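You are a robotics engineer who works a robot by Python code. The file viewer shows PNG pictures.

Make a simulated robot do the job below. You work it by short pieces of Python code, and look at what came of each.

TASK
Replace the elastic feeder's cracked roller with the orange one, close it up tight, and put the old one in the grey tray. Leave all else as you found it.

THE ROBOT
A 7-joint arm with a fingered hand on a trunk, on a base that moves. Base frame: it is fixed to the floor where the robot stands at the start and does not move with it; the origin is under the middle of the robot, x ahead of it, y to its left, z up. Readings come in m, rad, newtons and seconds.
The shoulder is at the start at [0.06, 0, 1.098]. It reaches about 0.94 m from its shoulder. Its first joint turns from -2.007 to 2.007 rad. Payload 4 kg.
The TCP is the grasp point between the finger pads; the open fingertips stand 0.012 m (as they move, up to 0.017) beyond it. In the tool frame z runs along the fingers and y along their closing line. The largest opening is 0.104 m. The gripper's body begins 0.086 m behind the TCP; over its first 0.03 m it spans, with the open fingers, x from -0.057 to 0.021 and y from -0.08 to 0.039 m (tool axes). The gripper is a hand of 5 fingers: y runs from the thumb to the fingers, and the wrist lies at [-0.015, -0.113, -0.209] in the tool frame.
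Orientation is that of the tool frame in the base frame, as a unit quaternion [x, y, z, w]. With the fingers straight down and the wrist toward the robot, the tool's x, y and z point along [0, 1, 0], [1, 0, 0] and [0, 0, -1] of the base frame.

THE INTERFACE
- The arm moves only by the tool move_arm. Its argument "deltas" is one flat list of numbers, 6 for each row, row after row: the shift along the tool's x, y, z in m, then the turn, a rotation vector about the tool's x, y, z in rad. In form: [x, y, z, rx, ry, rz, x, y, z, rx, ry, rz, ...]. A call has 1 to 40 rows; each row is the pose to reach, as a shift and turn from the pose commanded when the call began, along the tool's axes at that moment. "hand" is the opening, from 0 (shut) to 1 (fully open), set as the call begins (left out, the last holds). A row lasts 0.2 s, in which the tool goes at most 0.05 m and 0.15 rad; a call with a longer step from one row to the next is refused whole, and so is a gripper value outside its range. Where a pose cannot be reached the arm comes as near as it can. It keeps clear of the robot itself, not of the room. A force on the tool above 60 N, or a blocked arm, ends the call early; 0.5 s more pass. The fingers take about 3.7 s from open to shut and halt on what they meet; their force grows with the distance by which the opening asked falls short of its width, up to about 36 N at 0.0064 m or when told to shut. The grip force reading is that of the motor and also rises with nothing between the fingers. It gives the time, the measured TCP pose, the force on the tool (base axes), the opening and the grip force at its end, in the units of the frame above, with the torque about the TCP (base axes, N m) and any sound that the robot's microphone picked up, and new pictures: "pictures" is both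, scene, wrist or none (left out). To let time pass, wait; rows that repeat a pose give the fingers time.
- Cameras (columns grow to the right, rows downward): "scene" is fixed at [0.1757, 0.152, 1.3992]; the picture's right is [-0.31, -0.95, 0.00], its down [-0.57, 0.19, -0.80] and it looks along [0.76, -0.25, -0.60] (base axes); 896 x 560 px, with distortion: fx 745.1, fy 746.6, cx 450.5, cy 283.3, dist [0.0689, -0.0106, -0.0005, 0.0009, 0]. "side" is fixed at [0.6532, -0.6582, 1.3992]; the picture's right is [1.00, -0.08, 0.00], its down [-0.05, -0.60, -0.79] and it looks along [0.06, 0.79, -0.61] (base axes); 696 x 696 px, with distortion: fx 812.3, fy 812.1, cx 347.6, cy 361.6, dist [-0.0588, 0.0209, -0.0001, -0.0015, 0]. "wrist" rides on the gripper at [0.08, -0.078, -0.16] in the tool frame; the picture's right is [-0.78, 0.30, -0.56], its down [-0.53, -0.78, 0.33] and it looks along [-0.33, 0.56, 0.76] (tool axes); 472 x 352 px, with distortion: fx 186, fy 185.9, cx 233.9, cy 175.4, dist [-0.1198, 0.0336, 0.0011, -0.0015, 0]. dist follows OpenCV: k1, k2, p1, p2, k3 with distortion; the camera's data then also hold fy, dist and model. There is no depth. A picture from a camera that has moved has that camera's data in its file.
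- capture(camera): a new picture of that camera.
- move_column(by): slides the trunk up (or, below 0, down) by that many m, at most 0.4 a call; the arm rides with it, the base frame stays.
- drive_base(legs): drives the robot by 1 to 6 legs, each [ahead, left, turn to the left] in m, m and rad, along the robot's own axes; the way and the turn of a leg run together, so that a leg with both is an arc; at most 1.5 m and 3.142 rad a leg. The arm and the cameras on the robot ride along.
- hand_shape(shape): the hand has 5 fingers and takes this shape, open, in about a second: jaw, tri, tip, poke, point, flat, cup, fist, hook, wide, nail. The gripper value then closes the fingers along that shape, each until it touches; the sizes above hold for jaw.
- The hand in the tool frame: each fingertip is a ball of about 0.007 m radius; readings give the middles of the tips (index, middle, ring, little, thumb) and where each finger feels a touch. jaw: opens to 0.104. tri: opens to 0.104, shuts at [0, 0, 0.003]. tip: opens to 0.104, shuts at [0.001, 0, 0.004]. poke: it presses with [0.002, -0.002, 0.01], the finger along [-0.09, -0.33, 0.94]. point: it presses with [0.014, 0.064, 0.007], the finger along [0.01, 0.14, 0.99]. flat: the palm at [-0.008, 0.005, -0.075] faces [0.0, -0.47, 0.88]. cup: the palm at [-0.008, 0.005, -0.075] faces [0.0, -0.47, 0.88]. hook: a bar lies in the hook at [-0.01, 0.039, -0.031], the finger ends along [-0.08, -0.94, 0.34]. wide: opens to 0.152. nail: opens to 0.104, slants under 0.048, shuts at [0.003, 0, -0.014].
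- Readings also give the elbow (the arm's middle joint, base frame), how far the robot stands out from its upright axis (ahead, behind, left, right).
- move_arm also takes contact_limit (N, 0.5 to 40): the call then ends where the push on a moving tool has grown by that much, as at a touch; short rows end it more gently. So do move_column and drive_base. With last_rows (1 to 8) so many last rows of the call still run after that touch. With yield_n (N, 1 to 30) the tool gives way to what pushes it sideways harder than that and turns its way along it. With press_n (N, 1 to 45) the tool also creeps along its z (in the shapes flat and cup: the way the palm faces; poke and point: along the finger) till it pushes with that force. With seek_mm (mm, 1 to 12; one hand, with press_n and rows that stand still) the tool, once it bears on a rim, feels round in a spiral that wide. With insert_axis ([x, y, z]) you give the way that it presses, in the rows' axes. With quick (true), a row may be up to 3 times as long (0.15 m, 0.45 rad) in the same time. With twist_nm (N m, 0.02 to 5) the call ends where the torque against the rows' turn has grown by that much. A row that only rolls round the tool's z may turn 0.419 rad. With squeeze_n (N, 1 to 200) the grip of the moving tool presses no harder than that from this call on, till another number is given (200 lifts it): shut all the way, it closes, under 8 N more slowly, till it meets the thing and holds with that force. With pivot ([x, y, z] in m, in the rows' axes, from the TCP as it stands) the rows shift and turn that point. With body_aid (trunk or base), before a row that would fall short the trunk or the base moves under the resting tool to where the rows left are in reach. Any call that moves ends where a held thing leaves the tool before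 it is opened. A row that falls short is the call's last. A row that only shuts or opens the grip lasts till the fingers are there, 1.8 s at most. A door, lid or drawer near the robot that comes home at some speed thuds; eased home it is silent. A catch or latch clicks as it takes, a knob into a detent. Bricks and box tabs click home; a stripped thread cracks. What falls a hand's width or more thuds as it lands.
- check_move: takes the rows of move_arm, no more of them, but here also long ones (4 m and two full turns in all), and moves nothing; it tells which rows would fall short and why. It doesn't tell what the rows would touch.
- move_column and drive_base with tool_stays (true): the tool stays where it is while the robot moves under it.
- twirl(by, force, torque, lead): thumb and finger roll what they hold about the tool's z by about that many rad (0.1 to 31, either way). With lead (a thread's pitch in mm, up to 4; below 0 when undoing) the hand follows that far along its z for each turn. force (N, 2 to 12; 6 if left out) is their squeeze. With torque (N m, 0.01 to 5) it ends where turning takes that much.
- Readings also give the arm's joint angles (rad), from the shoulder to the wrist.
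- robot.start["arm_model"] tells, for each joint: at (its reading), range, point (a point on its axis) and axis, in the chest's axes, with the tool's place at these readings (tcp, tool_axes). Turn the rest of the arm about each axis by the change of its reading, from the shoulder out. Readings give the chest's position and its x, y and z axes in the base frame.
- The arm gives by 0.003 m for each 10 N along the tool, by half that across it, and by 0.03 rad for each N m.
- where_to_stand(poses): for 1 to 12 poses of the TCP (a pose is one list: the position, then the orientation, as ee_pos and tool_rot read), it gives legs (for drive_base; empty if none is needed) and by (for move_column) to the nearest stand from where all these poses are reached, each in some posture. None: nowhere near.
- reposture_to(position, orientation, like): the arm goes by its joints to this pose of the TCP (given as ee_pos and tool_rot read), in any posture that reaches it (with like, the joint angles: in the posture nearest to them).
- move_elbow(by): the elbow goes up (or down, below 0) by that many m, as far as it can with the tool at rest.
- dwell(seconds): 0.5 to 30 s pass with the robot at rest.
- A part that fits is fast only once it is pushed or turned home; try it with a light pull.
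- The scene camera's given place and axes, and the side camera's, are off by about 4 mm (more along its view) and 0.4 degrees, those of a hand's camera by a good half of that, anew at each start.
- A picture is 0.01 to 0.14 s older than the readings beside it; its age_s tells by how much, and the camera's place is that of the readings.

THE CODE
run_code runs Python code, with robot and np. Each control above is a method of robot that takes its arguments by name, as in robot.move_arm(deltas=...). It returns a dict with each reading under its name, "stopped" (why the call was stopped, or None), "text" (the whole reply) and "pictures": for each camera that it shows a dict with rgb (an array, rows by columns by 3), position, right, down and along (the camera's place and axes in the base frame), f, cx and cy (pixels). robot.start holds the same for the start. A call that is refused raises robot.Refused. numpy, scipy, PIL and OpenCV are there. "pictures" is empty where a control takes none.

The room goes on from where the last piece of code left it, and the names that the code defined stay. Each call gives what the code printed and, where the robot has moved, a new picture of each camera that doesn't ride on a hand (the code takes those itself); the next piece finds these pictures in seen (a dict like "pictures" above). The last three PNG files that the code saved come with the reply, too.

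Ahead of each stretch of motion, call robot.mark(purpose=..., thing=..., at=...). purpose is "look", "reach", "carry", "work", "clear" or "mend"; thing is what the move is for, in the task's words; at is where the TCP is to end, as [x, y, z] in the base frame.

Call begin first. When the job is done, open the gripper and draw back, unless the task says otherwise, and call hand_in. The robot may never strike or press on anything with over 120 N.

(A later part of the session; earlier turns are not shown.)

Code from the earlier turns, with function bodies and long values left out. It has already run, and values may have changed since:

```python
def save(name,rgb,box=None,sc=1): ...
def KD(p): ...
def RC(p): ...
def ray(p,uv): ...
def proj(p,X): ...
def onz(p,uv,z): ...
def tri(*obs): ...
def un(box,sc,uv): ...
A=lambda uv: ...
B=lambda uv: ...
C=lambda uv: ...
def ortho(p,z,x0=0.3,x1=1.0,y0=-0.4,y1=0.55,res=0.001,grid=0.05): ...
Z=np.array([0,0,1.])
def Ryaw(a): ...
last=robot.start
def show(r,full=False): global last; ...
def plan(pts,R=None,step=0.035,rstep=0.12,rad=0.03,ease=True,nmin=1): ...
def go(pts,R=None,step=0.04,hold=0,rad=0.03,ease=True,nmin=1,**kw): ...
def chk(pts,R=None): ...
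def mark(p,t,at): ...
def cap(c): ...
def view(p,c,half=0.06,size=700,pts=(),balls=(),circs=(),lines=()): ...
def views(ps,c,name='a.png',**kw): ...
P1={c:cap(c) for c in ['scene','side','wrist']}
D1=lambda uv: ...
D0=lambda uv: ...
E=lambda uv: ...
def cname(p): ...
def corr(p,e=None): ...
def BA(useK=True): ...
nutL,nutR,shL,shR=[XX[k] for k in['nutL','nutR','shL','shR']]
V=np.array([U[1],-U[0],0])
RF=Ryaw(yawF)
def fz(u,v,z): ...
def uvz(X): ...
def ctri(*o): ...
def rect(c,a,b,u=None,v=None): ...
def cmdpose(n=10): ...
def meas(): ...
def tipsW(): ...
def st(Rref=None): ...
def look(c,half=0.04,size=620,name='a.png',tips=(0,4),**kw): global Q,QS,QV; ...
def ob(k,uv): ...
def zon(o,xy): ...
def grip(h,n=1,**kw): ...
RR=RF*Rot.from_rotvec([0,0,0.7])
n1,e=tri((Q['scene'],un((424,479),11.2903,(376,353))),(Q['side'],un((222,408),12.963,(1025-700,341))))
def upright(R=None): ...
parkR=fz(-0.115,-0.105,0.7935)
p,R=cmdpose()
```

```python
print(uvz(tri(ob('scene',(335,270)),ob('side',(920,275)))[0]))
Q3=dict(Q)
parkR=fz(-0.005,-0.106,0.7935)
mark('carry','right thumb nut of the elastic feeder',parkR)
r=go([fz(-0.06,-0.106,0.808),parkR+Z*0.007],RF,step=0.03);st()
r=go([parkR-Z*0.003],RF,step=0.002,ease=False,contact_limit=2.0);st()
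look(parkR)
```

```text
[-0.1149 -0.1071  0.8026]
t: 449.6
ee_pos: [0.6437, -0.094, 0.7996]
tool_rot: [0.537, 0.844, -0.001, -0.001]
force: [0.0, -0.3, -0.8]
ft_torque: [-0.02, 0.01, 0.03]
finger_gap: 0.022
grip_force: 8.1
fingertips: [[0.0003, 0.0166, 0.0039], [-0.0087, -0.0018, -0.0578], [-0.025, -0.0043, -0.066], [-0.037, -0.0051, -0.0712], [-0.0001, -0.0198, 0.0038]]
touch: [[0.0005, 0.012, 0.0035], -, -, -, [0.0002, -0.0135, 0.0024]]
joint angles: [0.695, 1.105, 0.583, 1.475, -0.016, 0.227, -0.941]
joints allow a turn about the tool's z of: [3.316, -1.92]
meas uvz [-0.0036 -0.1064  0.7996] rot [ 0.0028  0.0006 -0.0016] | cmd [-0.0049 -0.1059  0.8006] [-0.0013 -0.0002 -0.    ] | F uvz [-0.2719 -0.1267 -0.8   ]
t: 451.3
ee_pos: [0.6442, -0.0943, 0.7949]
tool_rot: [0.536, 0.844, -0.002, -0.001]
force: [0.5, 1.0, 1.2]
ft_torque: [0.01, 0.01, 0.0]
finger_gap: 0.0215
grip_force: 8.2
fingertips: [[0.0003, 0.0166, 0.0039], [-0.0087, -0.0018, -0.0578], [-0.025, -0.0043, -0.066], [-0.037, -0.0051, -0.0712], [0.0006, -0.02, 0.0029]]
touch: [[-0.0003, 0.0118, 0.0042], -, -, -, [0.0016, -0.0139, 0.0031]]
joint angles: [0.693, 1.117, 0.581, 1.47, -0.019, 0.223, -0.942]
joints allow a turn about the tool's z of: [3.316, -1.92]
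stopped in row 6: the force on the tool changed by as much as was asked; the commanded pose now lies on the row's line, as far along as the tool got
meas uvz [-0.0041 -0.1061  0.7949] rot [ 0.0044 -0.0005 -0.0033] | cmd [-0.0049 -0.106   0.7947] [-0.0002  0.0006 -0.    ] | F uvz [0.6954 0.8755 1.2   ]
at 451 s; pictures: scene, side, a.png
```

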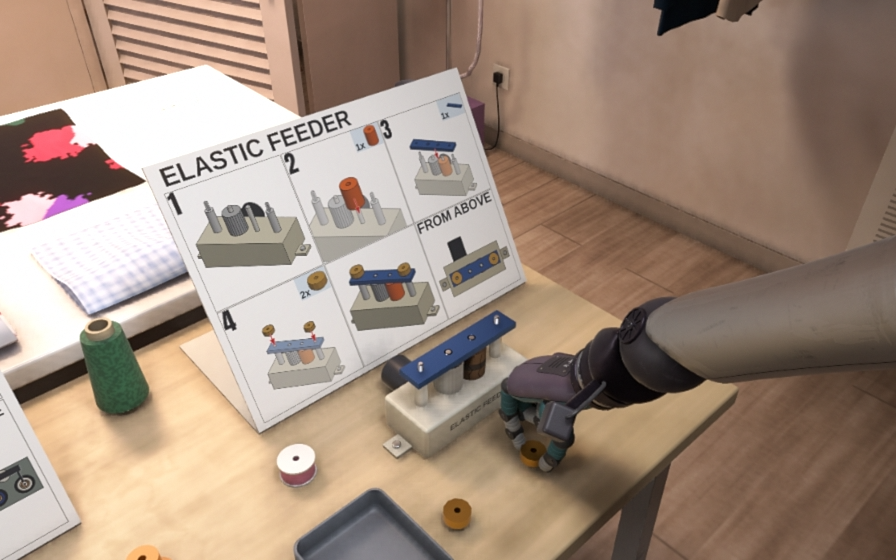

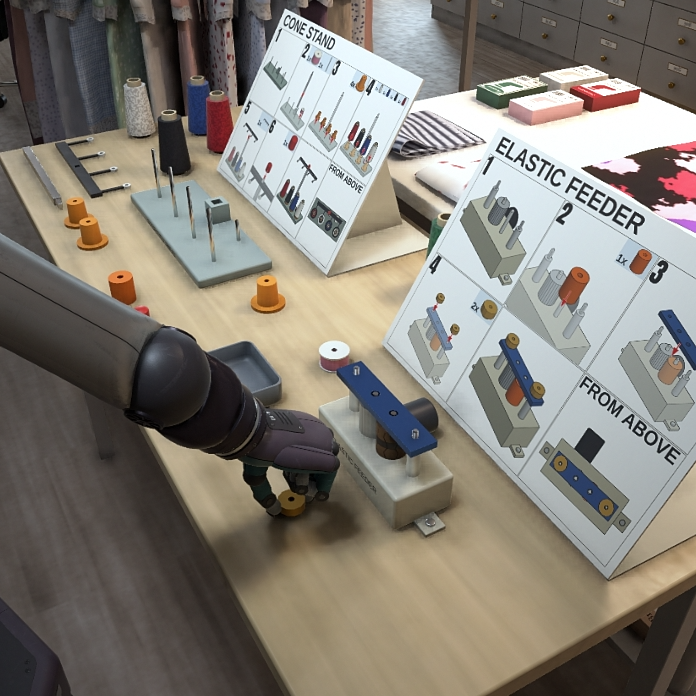

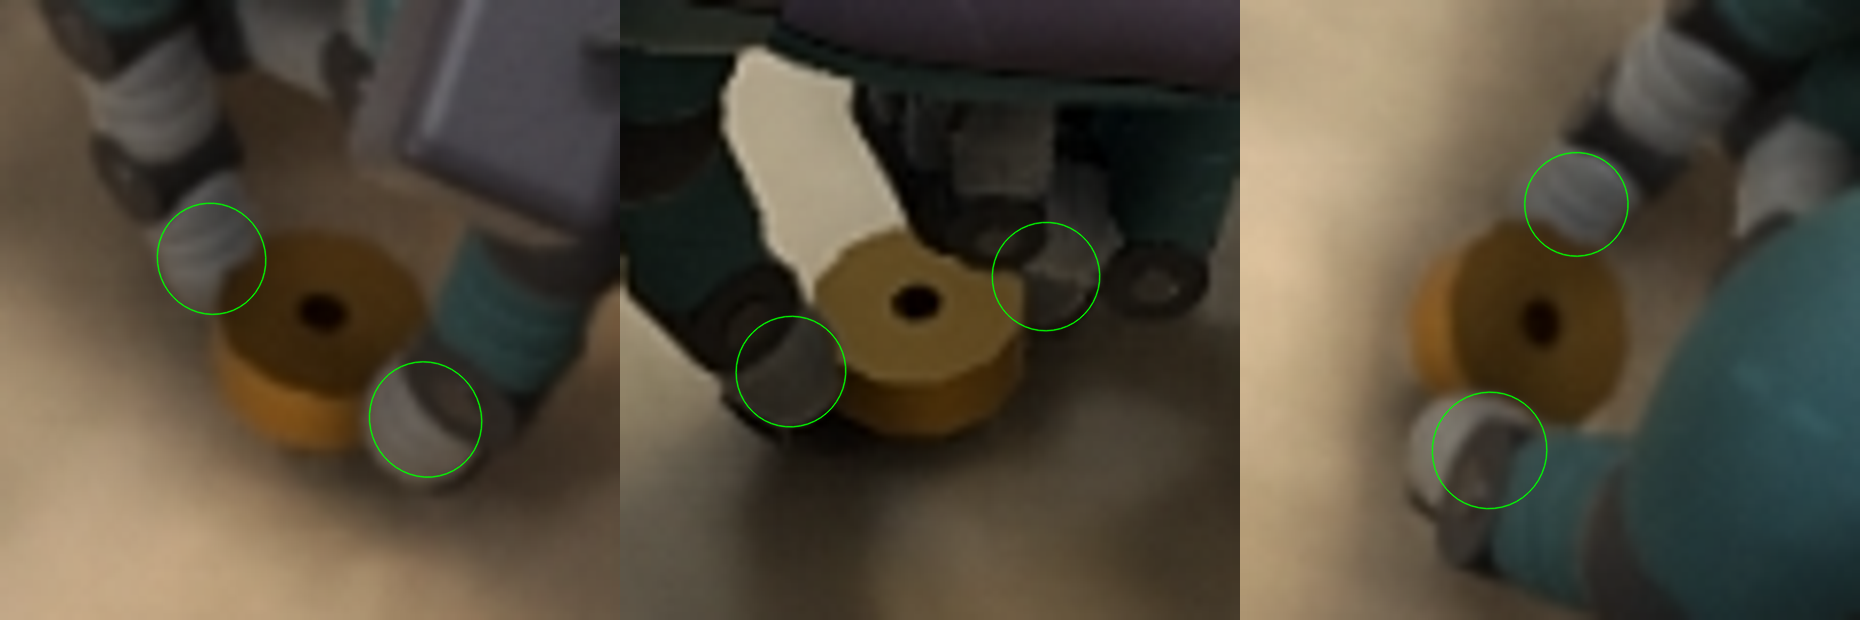

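```python
mark('clear','right thumb nut of the elastic feeder',parkR+Z*0.05)
grip(0.42)
gP=fz(0.001,0.0005,0.8738)
mark('reach','top plate of the elastic feeder',gP)
p,R=cmdpose()
go([p+Z*0.09,fz(0,-0.04,0.93),gP+Z*0.05],RF,step=0.04);
show(robot.hand_shape(shape='tri'))
go([gP+Z*0.012],RF,nmin=8,hand=0.45);st()
look(gP,tips=(0,1,4),half=0.05)
```

```text
t: 453.0
ee_pos: [0.6443, -0.0945, 0.7948]
tool_rot: [0.537, 0.844, -0.002, -0.001]
force: [-0.7, 0.3, -0.5]
mean force: [0.1, 0.19, 0.18]
ft_torque: [0.0, -0.01, 0.02]
finger_gap: 0.0435
grip_force: 0.1
fingertips: [[0.0009, 0.0294, 0.0032], [-0.0089, -0.0027, -0.0467], [-0.0252, -0.0071, -0.0555], [-0.0363, -0.0084, -0.0619], [0.0001, -0.0303, 0.0023]]
joint angles: [0.693, 1.117, 0.581, 1.47, -0.019, 0.222, -0.942]
joints allow a turn about the tool's z of: [3.316, -1.92]
t: 455.0
ee_pos: [0.7377, -0.0444, 0.9233]
tool_rot: [0.536, 0.844, -0.002, -0.001]
force: [-0.3, -0.4, 0.5]
ft_torque: [0.0, -0.01, -0.02]
finger_gap: 0.0435
grip_force: 0.0
fingertips: [[0.0009, 0.0294, 0.0032], [-0.0089, -0.0027, -0.0467], [-0.0241, -0.0073, -0.0549], [-0.0363, -0.0084, -0.0619], [0.0001, -0.0303, 0.0023]]
joint angles: [0.429, 0.995, 0.48, 1.133, -0.007, 0.55, -0.696]
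joints allow a turn about the tool's z of: [2.269, -0.873]
t: 455.9
ee_pos: [0.738, -0.0444, 0.923]
tool_rot: [0.536, 0.844, -0.002, -0.001]
force: [0.8, -0.6, 1.0]
ft_torque: [0.02, -0.01, -0.02]
finger_gap: 0.096
grip_force: 0.1
fingertips: [[0.0078, 0.0583, 0.0029], [-0.0086, 0.0567, 0.0053], [-0.0241, -0.0073, -0.0549], [-0.0363, -0.0084, -0.0619], [0.0003, -0.0601, 0.0018]]
joint angles: [0.431, 0.995, 0.482, 1.133, -0.007, 0.548, -0.696]
t: 457.9
ee_pos: [0.7362, -0.0444, 0.8855]
tool_rot: [0.536, 0.844, -0.002, -0.001]
force: [0.0, 0.2, 0.7]
ft_torque: [0.01, -0.01, 0.0]
finger_gap: 0.0464
grip_force: 0.0
fingertips: [[0.0083, 0.0304, 0.004], [-0.009, 0.0298, 0.0037], [-0.0241, -0.0073, -0.0549], [-0.0367, -0.0077, -0.0625], [-0.0001, -0.0303, 0.0033]]
joint angles: [0.431, 1.056, 0.482, 1.14, -0.012, 0.487, -0.721]
joints allow a turn about the tool's z of: [2.269, -0.873]
meas uvz [ 0.0023 -0.0016  0.8855] rot [ 0.0044 -0.0005 -0.0033] | cmd [ 0.0011 -0.0001  0.8851] [0.0014 0.0007 0.0001] | F uvz [0.1813 0.0844 0.7   ]
at 458 s; pictures: scene, side, a.png
```

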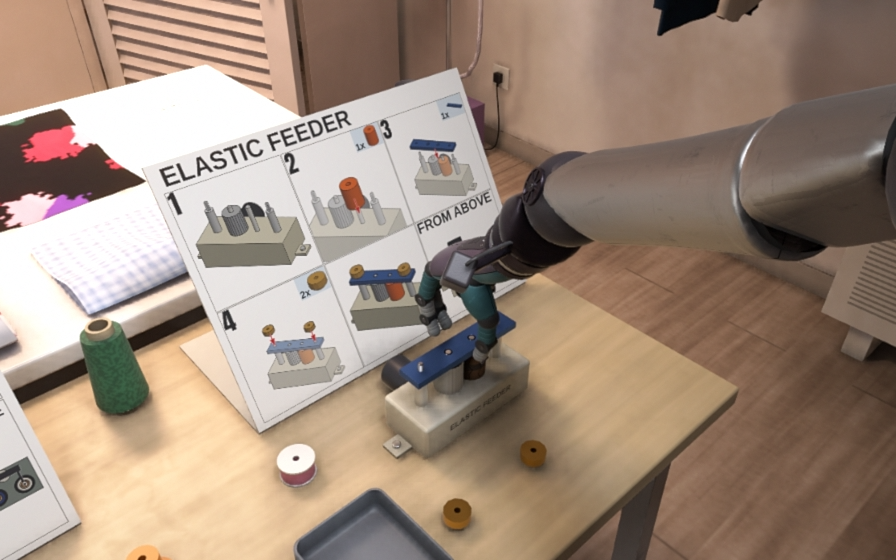

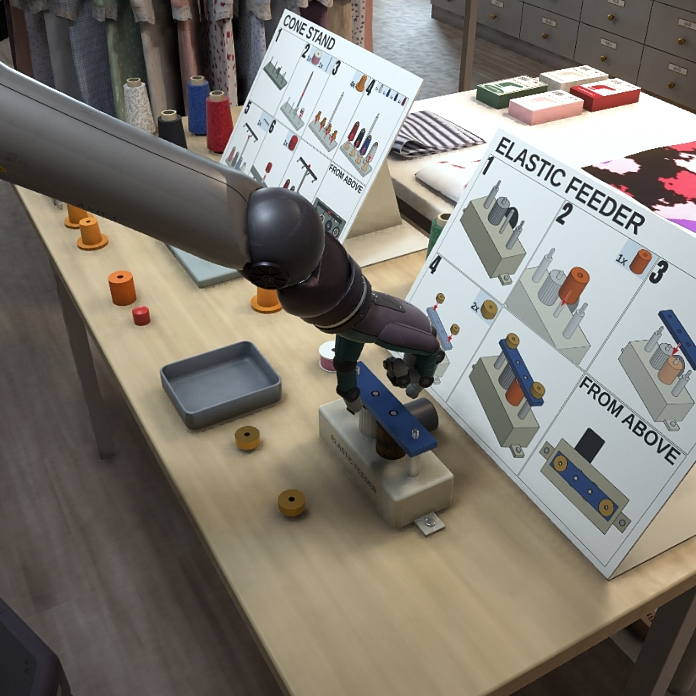

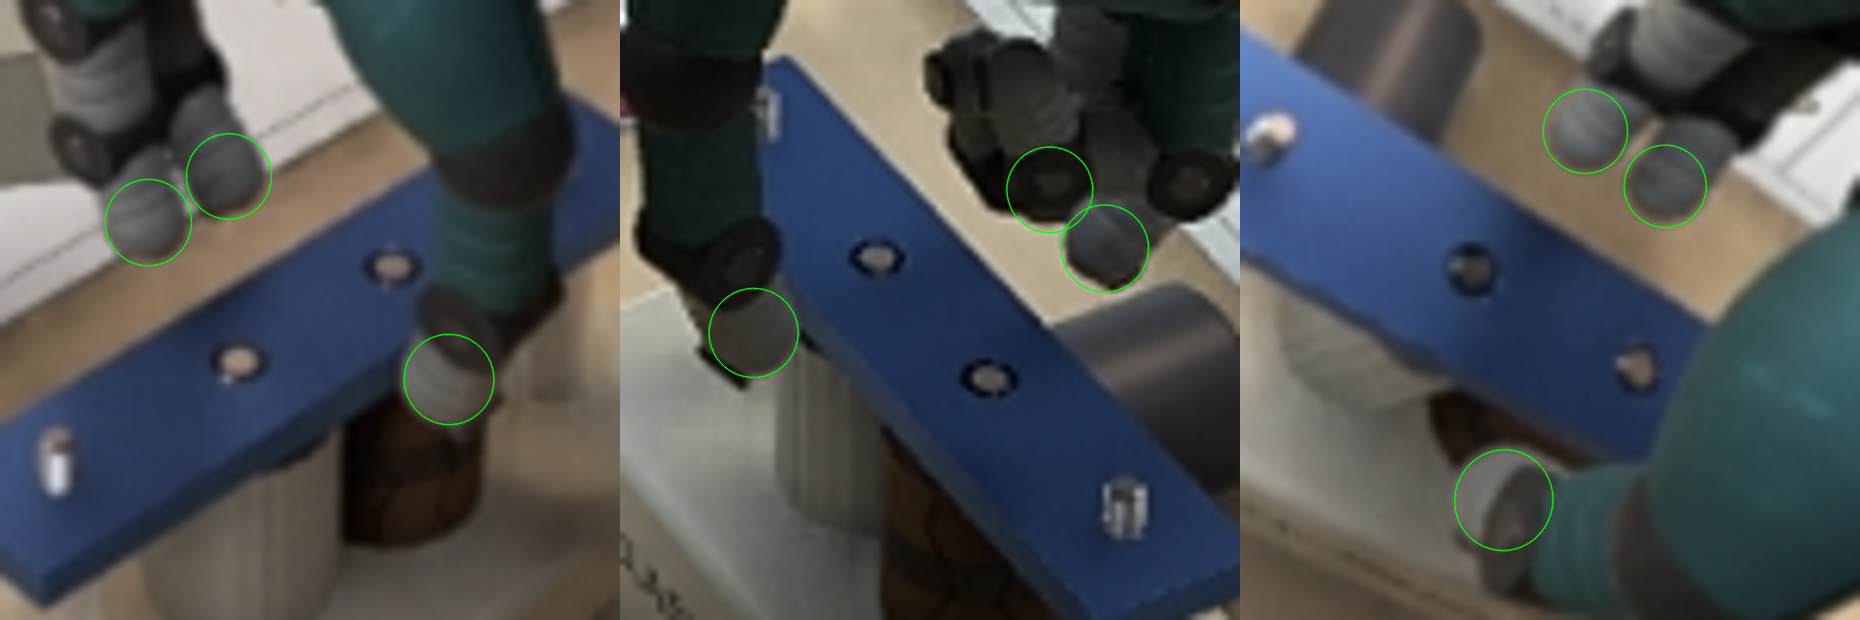

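```python
Q4=dict(Q)
print(views([Q['scene'],Q['side']],parkR,name='b.png',half=0.03))
gP=fz(0.0,0.0005,0.8738)
go([gP],RF,step=0.006,hand=0.36);st()
grip(0.0,squeeze_n=12);st()
look(gP,tips=(0,1,4),half=0.05)
```

```text
[((503, 421), 12.068965517241379), ((263, 470), 11.666666666666666)]
t: 459.0
ee_pos: [0.7393, -0.0453, 0.874]
tool_rot: [0.536, 0.844, -0.002, -0.001]
force: [-0.6, 0.5, -0.1]
ft_torque: [-0.02, -0.02, -0.03]
finger_gap: 0.037
grip_force: 0.1
fingertips: [[0.0076, 0.0245, 0.0041], [-0.009, 0.025, 0.0039], [-0.0246, -0.0071, -0.0554], [-0.036, -0.0073, -0.0634], [0.0002, -0.023, 0.0029]]
joint angles: [0.433, 1.08, 0.482, 1.131, -0.014, 0.475, -0.731]
joints allow a turn about the tool's z of: [2.269, -0.873]
meas uvz [0.0002 0.0008 0.874 ] rot [ 0.0044 -0.0005 -0.0033] | cmd [0.0001 0.0007 0.874 ] [-0.0008 -0.0016  0.0004] | F uvz [ 0.7066 -0.3328 -0.1   ]
t: 460.7
ee_pos: [0.7393, -0.0451, 0.8735]
tool_rot: [0.537, 0.844, -0.001, -0.001]
force: [2.8, 0.8, -0.1]
mean force: [1.52, 0.35, 0.36]
ft_torque: [0.04, -0.03, 0.02]
finger_gap: 0.0271
grip_force: 12.1
fingertips: [[0.008, 0.0201, 0.0039], [-0.0083, 0.0195, 0.0033], [-0.0242, -0.0068, -0.0624], [-0.0353, -0.0077, -0.0681], [-0.0001, -0.0202, 0.0026]]
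touch: [[0.008, 0.0149, 0.0043], [-0.0078, 0.0152, 0.0039], -, -, [0.0001, -0.0146, 0.0014]]
joint angles: [0.435, 1.08, 0.483, 1.134, -0.014, 0.471, -0.731]
joints allow a turn about the tool's z of: [2.269, -0.873]
meas uvz [0.0004 0.0009 0.8735] rot [ 0.0028  0.0006 -0.0016] | cmd [-0.      0.0008  0.8737] [ 0.0014 -0.0024  0.0005] | F uvz [-0.457  2.876 -0.1  ]
at 461 s; pictures: scene, side, b.png, a.png
```

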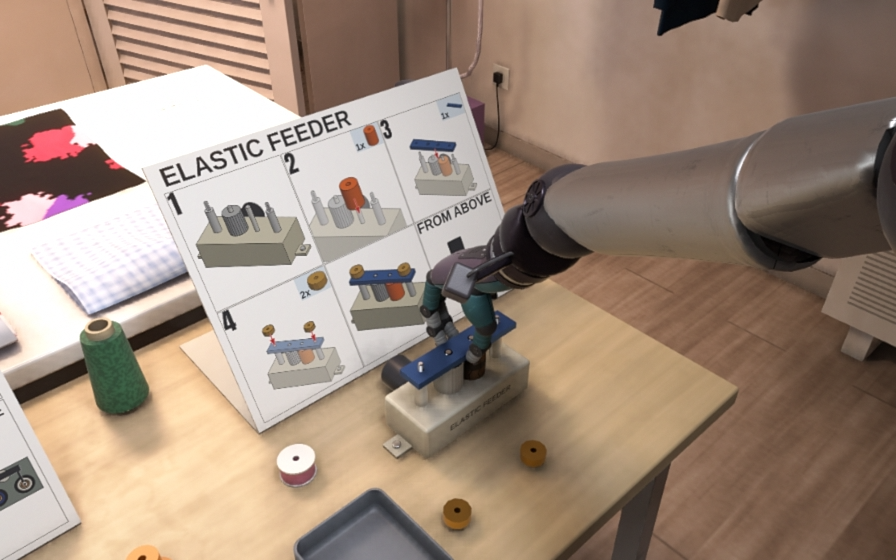

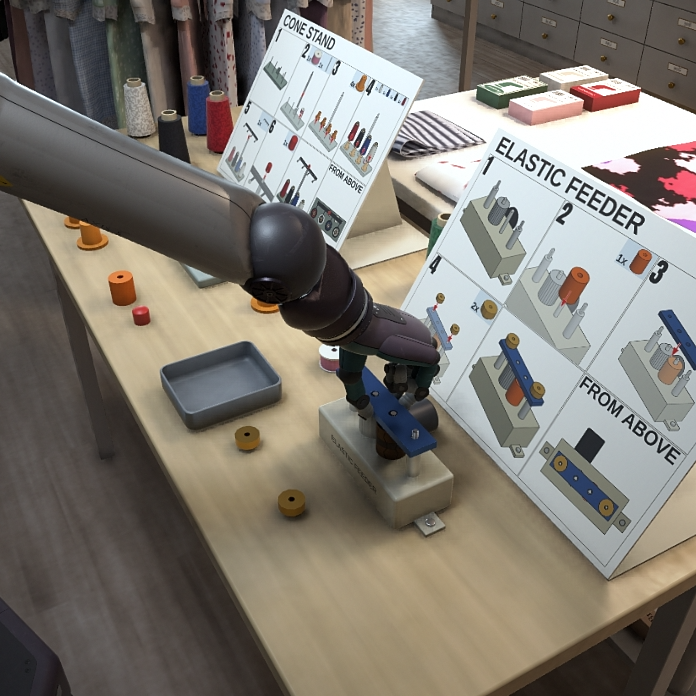

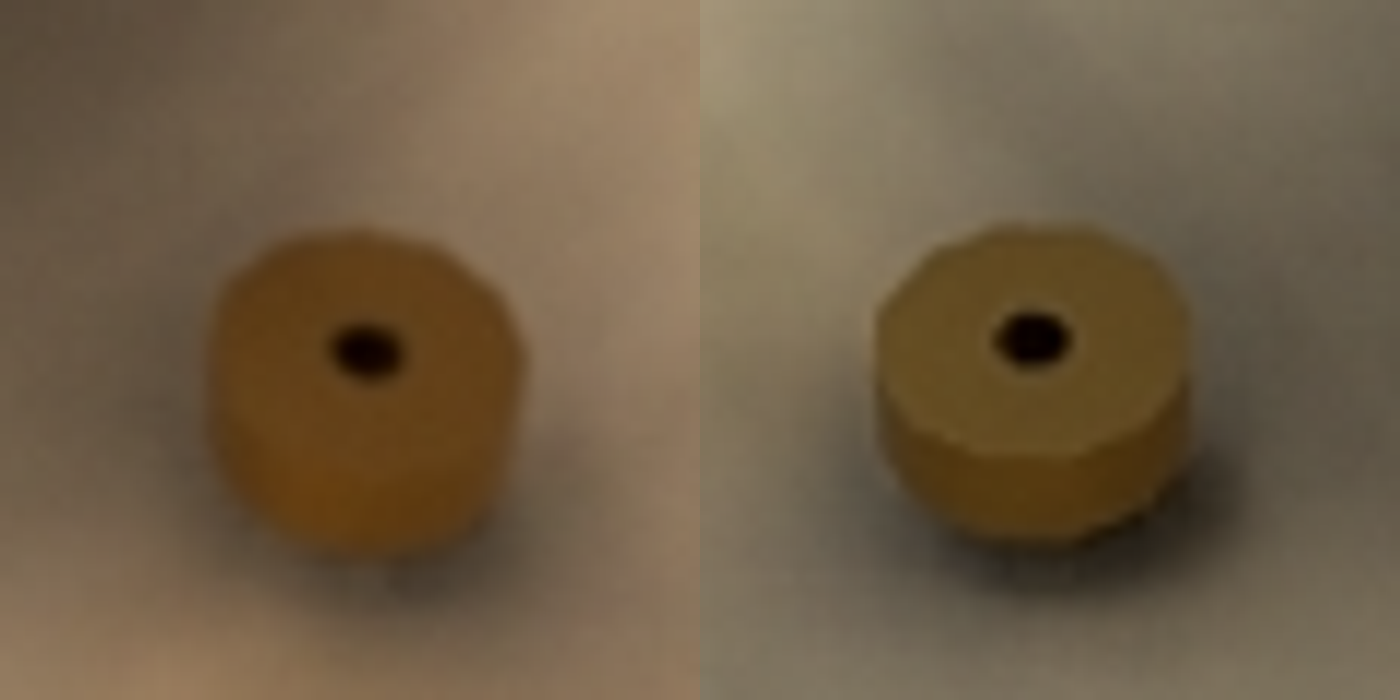

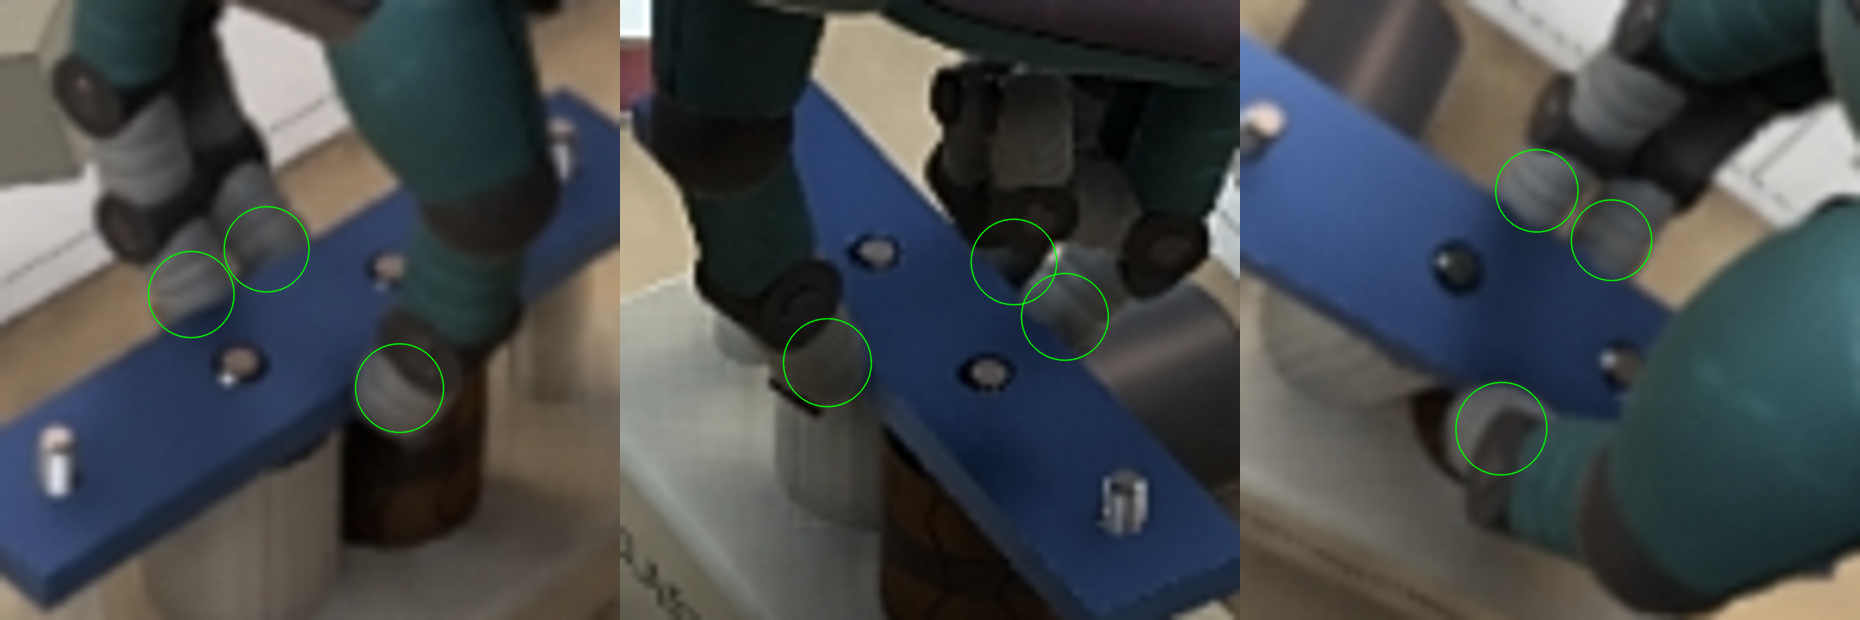

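```python
n2,e=tri((Q4['scene'],un((503,421),12.069,(366,351))),(Q4['side'],un((263,470),11.6667,(1033-700,339))));print(uvz(n2),e)
Qplate=dict(Q); rplate=dict(last)
parkP=(n1+n2)/2+Z*0.007+V*0.0005
mark('carry','top plate of the elastic feeder',parkP)
go([fz(0,0.0011,0.877),fz(0,0.0011,0.898)],RF,step=0.004,ease=False,contact_limit=8);st()
look(fz(0,0,0.885),tips=(0,1,4),half=0.075)
```

```text
[-0.0041 -0.1079  0.796 ] [0.0001, 0.0001]
t: 462.5
ee_pos: [0.7393, -0.0437, 0.897]
tool_rot: [0.536, 0.844, -0.002, -0.001]
force: [0.5, 0.4, -0.6]
ft_torque: [0.02, -0.01, 0.01]
finger_gap: 0.0265
grip_force: 11.9
fingertips: [[0.008, 0.0201, 0.0039], [-0.0083, 0.0195, 0.0033], [-0.0247, -0.0036, -0.0661], [-0.0372, -0.0054, -0.0715], [-0.0003, -0.0204, 0.0026]]
touch: [[0.0082, 0.0145, 0.0033], [-0.0081, 0.0151, 0.0039], -, -, [0.0004, -0.0145, 0.0031]]
joint angles: [0.429, 1.042, 0.48, 1.129, -0.01, 0.511, -0.714]
joints allow a turn about the tool's z of: [2.269, -0.873]
meas uvz [0.0016 0.0015 0.897 ] rot [ 0.0044 -0.0005 -0.0033] | cmd [0.     0.0012 0.8976] [-0.0009 -0.0012 -0.0003] | F uvz [ 0.1515  0.6221 -0.6   ]
at 463 s; pictures: scene, side, a.png
```

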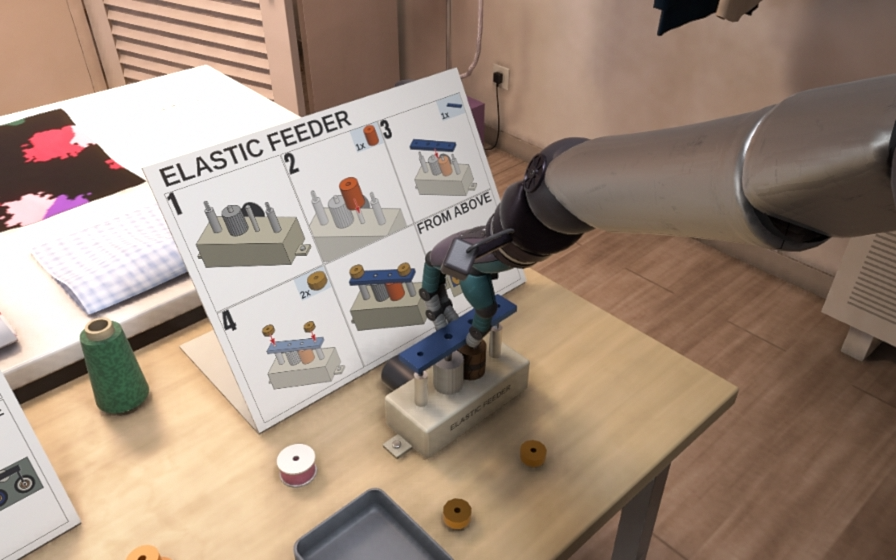

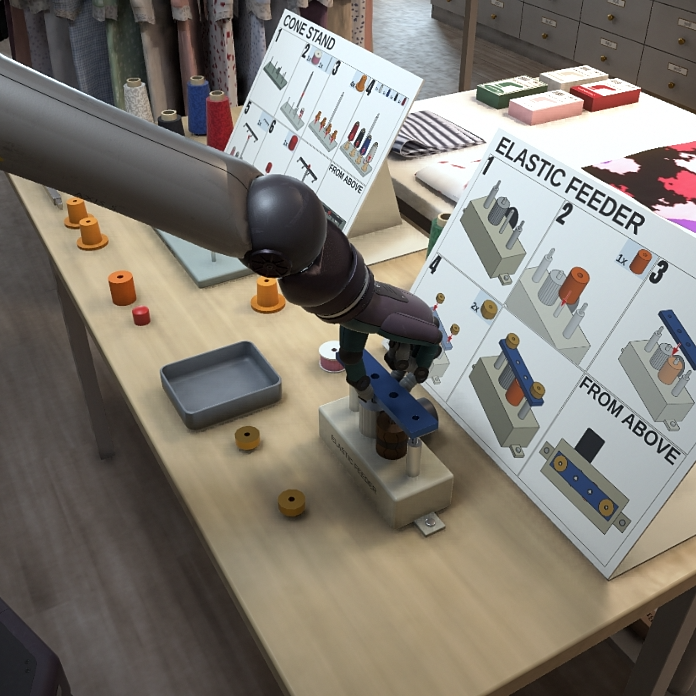

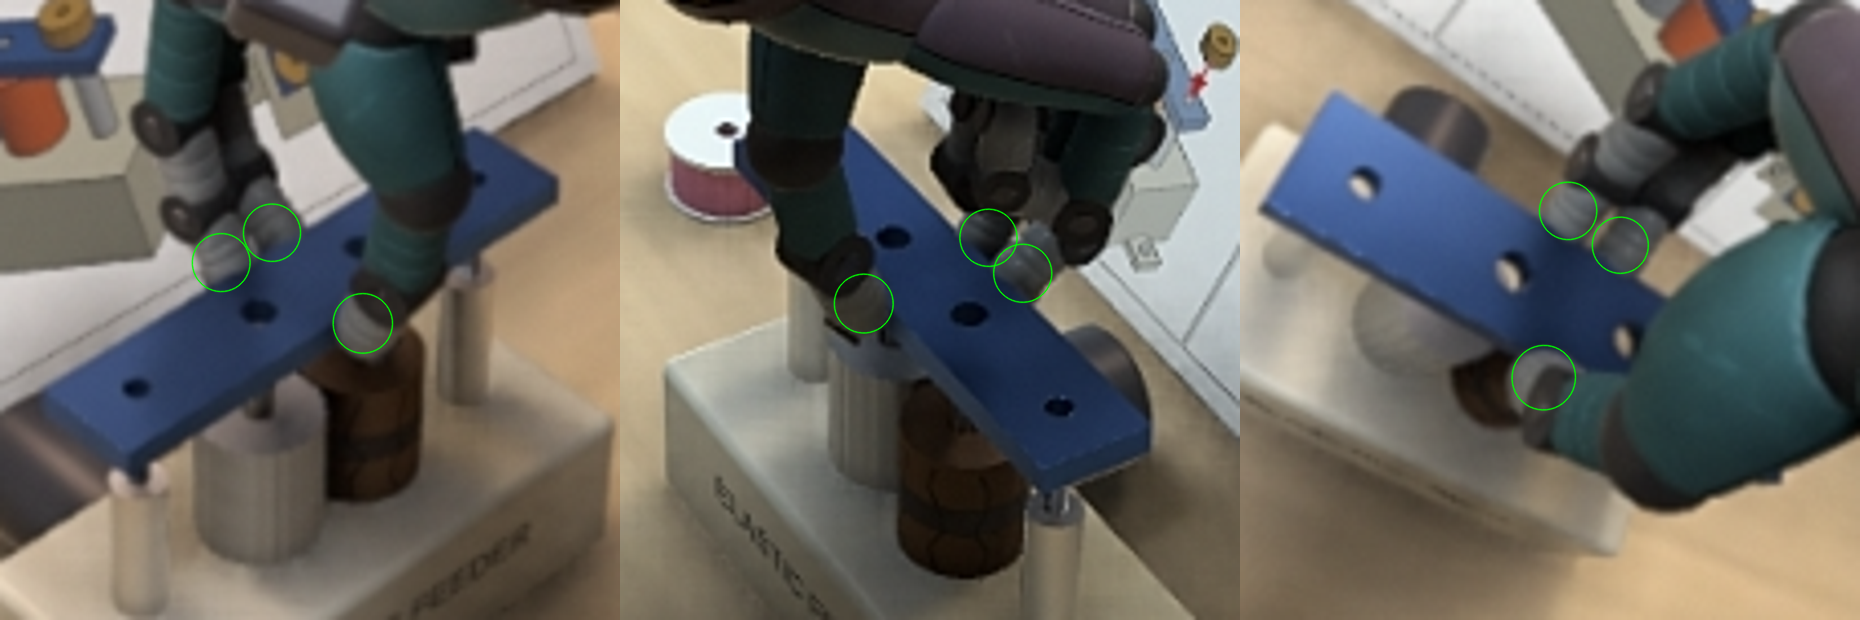

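```python
Qlift=dict(Q); rlift=dict(last)
go([fz(0.01,-0.03,0.912),fz(0.05,-0.105,0.89),parkP+Z*0.007],RF,step=0.035);st()
go([parkP-Z*0.003],RF,step=0.002,ease=False,contact_limit=2.0);st()
look(parkP,tips=(0,1,4),half=0.075)
```

```text
t: 464.7
ee_pos: [0.6179, -0.0457, 0.8104]
tool_rot: [0.536, 0.844, -0.001, -0.001]
force: [0.5, 0.5, -1.0]
ft_torque: [-0.01, 0.0, -0.01]
finger_gap: 0.0267
grip_force: 11.7
fingertips: [[0.008, 0.0201, 0.0039], [-0.0083, 0.0195, 0.0033], [-0.0247, -0.0036, -0.0661], [-0.0372, -0.0054, -0.0715], [-0.0003, -0.0204, 0.0026]]
touch: [[0.0082, 0.0142, 0.0042], [-0.0077, 0.0153, 0.0042], -, -, [-0.0004, -0.015, 0.0028]]
joint angles: [0.635, 1.016, 0.567, 1.632, -0.023, 0.117, -0.841]
joints allow a turn about the tool's z of: [3.665, -2.793]
meas uvz [ 0.0511 -0.1094  0.8104] rot [ 0.0028  0.0006 -0.0033] | cmd [ 0.0504 -0.1074  0.8101] [0.     0.0005 0.0002] | F uvz [ 0.2421  0.6644 -1.    ]
t: 466.4
ee_pos: [0.6184, -0.0439, 0.8045]
tool_rot: [0.537, 0.844, -0.002, -0.001]
force: [0.3, -0.1, 1.4]
ft_torque: [0.0, 0.02, 0.0]
finger_gap: 0.0254
grip_force: 11.8
fingertips: [[0.0089, 0.0187, 0.0045], [-0.0082, 0.0192, 0.0025], [-0.0247, -0.0036, -0.0661], [-0.0372, -0.0054, -0.0715], [-0.0001, -0.0208, 0.0033]]
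touch: [[0.0088, 0.0148, 0.0043], [-0.0083, 0.0147, 0.0041], -, -, [0.0002, -0.0149, 0.0037]]
joint angles: [0.63, 1.03, 0.564, 1.627, -0.026, 0.108, -0.843]
joints allow a turn about the tool's z of: [3.665, -2.793]
stopped in row 6: the force on the tool changed by as much as was asked; the commanded pose now lies on the row's line, as far along as the tool got
meas uvz [ 0.0525 -0.1082  0.8045] rot [ 0.0044 -0.0005 -0.0016] | cmd [ 0.0503 -0.1077  0.804 ] [ 0.0011  0.0002 -0.0002] | F uvz [-0.2173  0.2297  1.4   ]
at 466 s; pictures: scene, side, a.png
```

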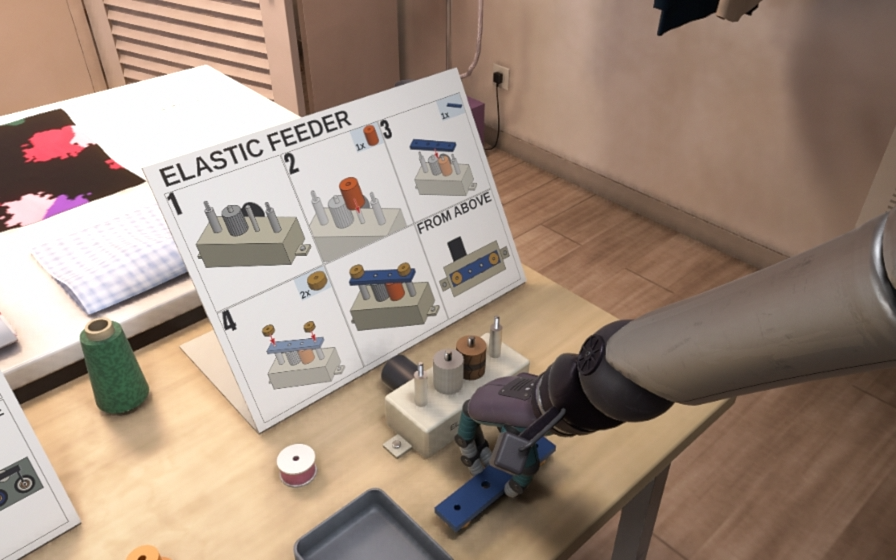

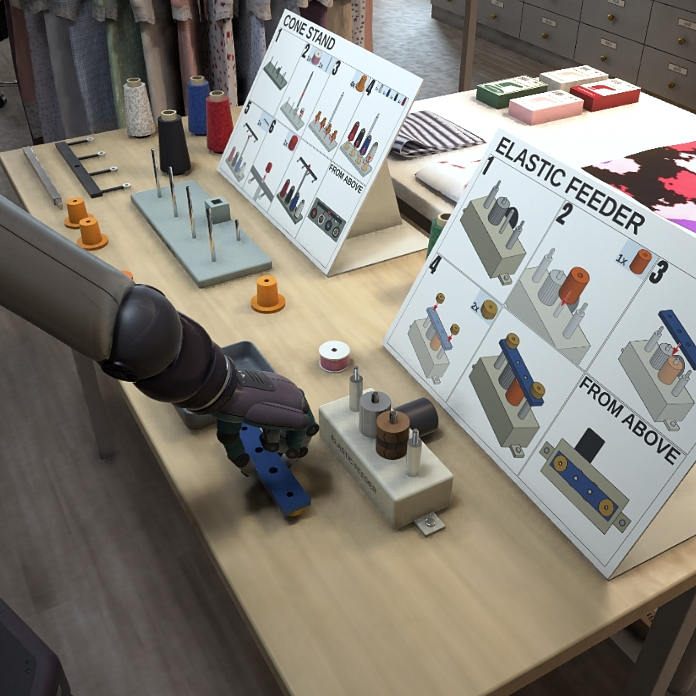

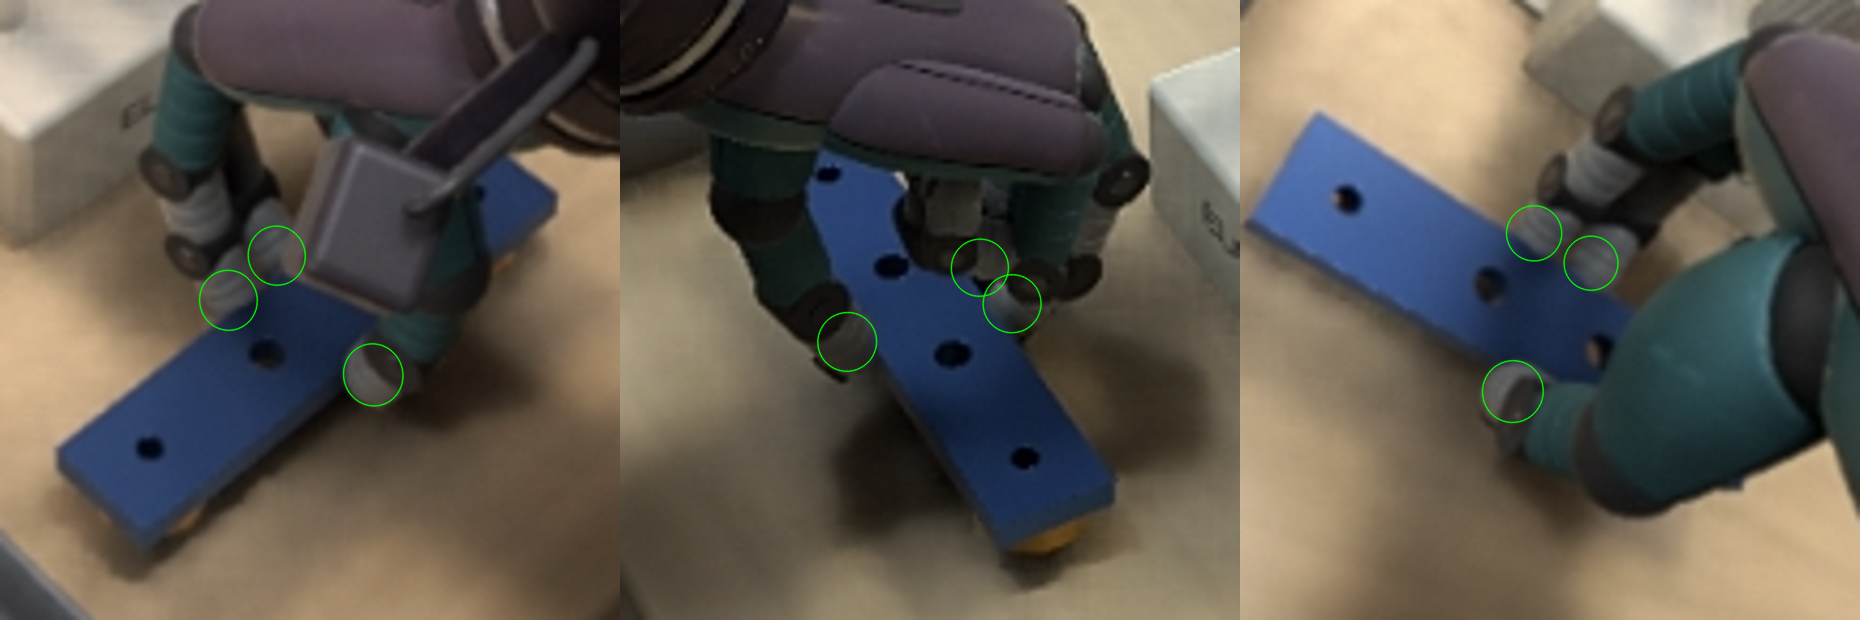

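```python
Qopen=dict(Q)
circ=[(fz(-0.017,0,z),0.016) for z in (0.8245,0.8615)]+[(fz(-0.017,0,0.8738),0.003),(fz(-0.0557,0,0.8816),0.003)]
print(views([Q['scene'],Q['side']],fz(-0.025,0,0.86),name='a.png',half=0.045,size=900,circs=circ))
sd=corr(P1['side'])
tc=[ctri(E(a),D0(b)) for a,b in [((360,645),(420,905)),((785,508),(505,584)),((952,700),(790,660)),((490,866),(750,955))]]
for X,e in tc: print(X,uvz(X),e)
for z in (0.817,0.818,0.819,0.820): print(onz(sd,E((151,184))[1],z))
o=onz(sd,E((151,184))[1],0.8185)
print(views([Q4['side']],o-Z*0.02,name='b.png',half=0.05,size=900,circs=[(o,0.016),(np.r_[o[:2],0.7812],0.016)]))
print('cap',onz(sd,E((253,352))[1],0.80))
```

```text
[((435, 302), 10.975609756097562), ((351, 382), 9.782608695652174)]
[0.4954 0.1091 0.8094] [ 0.2432 -0.1551  0.8094] [0.0002, 0.0002]
[0.5948 0.1541 0.8121] [ 0.242  -0.046   0.8121] [0.0005, 0.0005]
[0.6332 0.0736 0.8121] [ 0.1528 -0.0452  0.8121] [0.0016, 0.0016]
[0.5322 0.0268 0.8099] [ 0.153  -0.1565  0.8099] [0.0002, 0.0002]
[0.4193 0.3095 0.817 ]
[0.4197 0.3078 0.818 ]
[0.4201 0.3062 0.819 ]
[0.4205 0.3045 0.82  ]
[((85, 252), 12.162162162162161)]
cap [0.4518 0.2503 0.8   ]
at 466 s; pictures: a.png, b.png
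```

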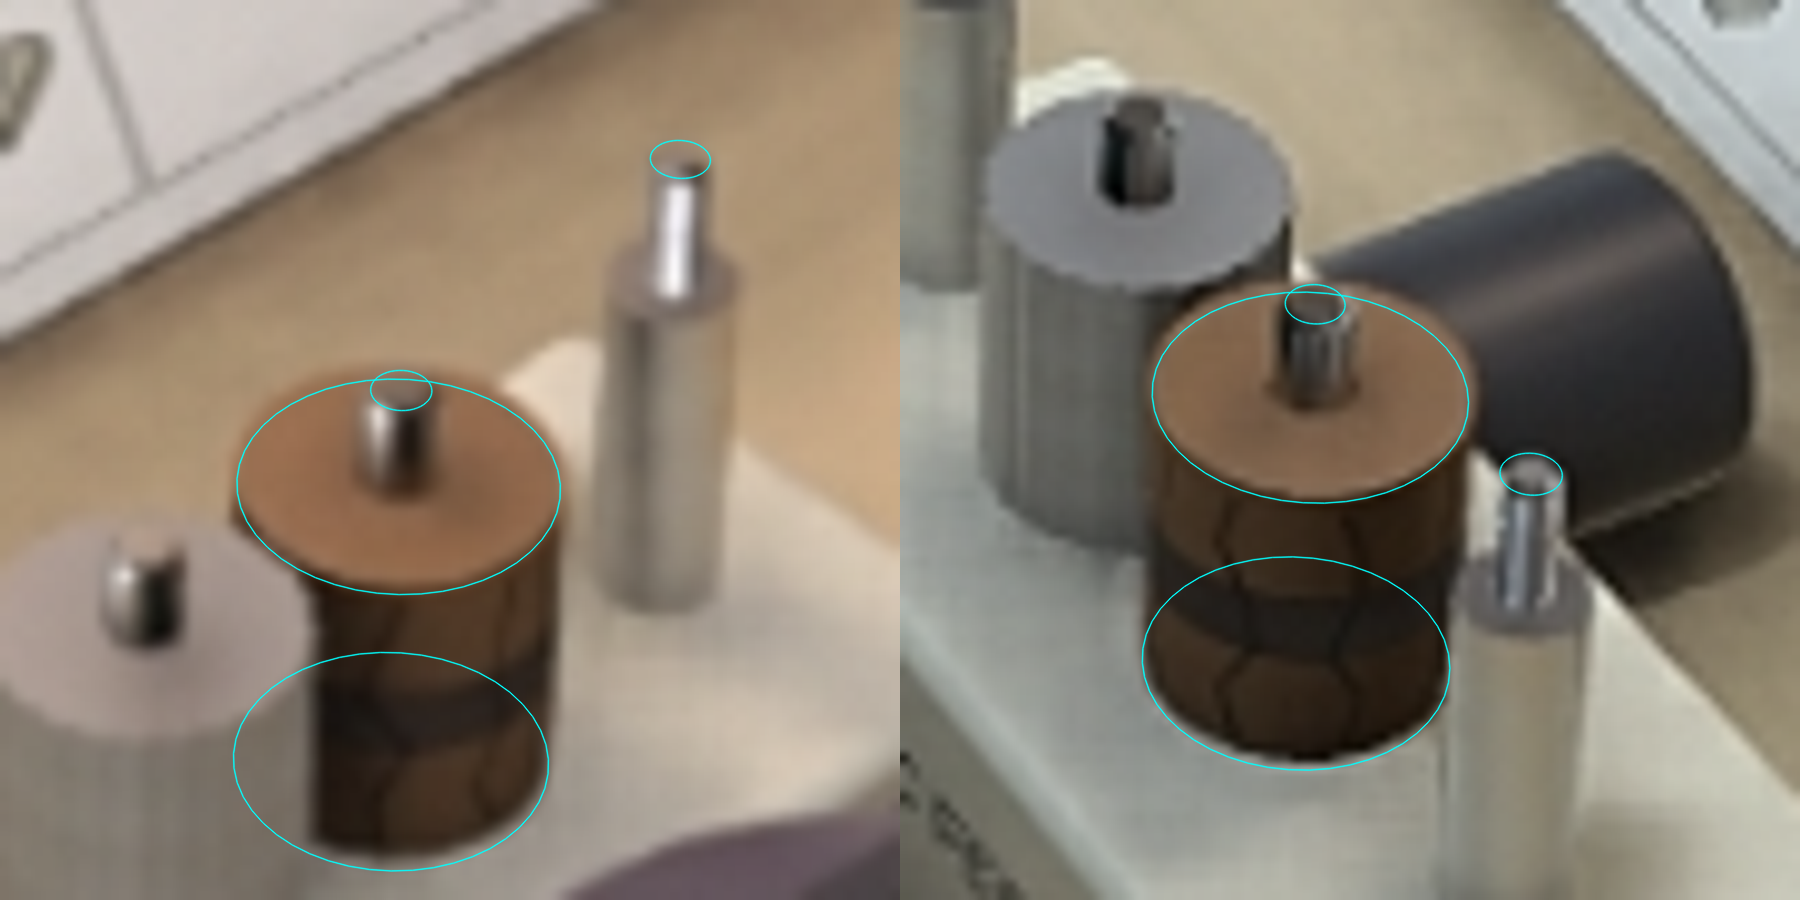

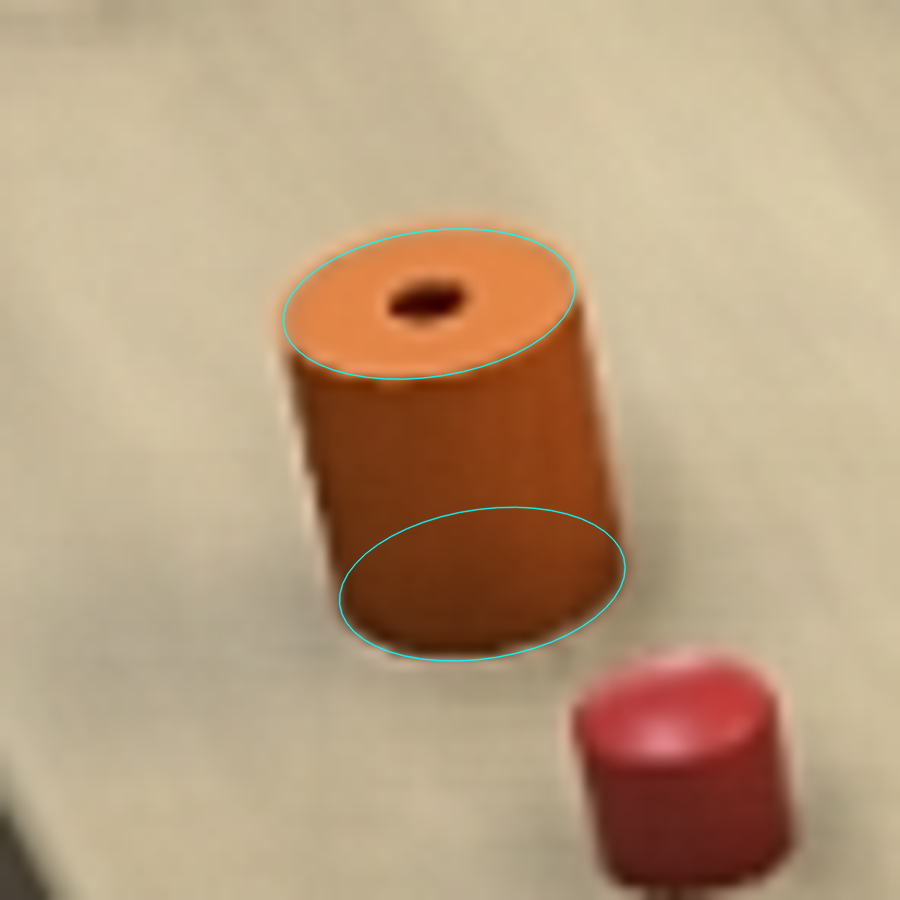

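```python
mark('clear','top plate of the elastic feeder',parkP+Z*0.05)
grip(0.46)
gO=fz(-0.017,0.0008,0.857)
mark('reach','cracked roller',gO)
p,R=cmdpose()
go([p+Z*0.085,fz(0,-0.04,0.915),gO+Z*0.05,gO],RF,step=0.035);st()
look(gO,tips=(0,1,4),half=0.05)
print(views([Q['scene'],Q['side']],parkP,name='b.png',half=0.075,size=900))
```

```text
t: 468.1
ee_pos: [0.6184, -0.0442, 0.8043]
tool_rot: [0.536, 0.844, -0.002, -0.001]
force: [0.6, 0.3, -1.1]
mean force: [0.24, 0.05, 0.15]
ft_torque: [-0.05, -0.03, -0.02]
finger_gap: 0.0479
grip_force: 0.0
fingertips: [[0.009, 0.0312, 0.0036], [-0.0089, 0.0304, 0.004], [-0.0248, -0.007, -0.0556], [-0.0353, -0.0082, -0.0617], [0.0002, -0.0318, 0.0033]]
joint angles: [0.632, 1.031, 0.564, 1.627, -0.026, 0.108, -0.843]
joints allow a turn about the tool's z of: [3.665, -2.793]
t: 470.8
ee_pos: [0.7464, -0.0612, 0.8572]
tool_rot: [0.536, 0.844, -0.002, -0.001]
force: [-2.3, -0.1, 0.5]
ft_torque: [0.0, -0.03, 0.05]
finger_gap: 0.0479
grip_force: 0.2
fingertips: [[0.009, 0.0312, 0.0036], [-0.0089, 0.0304, 0.004], [-0.0248, -0.0067, -0.0545], [-0.0353, -0.0082, -0.0617], [0.0002, -0.0318, 0.0033]]
joint angles: [0.452, 1.14, 0.499, 1.072, -0.031, 0.489, -0.759]
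joints allow a turn about the tool's z of: [2.094, -0.873]
meas uvz [-0.0172  0.0005  0.8572] rot [ 0.0044 -0.0005 -0.0033] | cmd [-0.017   0.0007  0.8575] [-0.0008 -0.0004 -0.0002] | F uvz [ 0.8805 -2.1272  0.5   ]
[((421, 399), 6.0), ((196, 388), 6.25)]
at 471 s; pictures: scene, side, a.png, b.png
```

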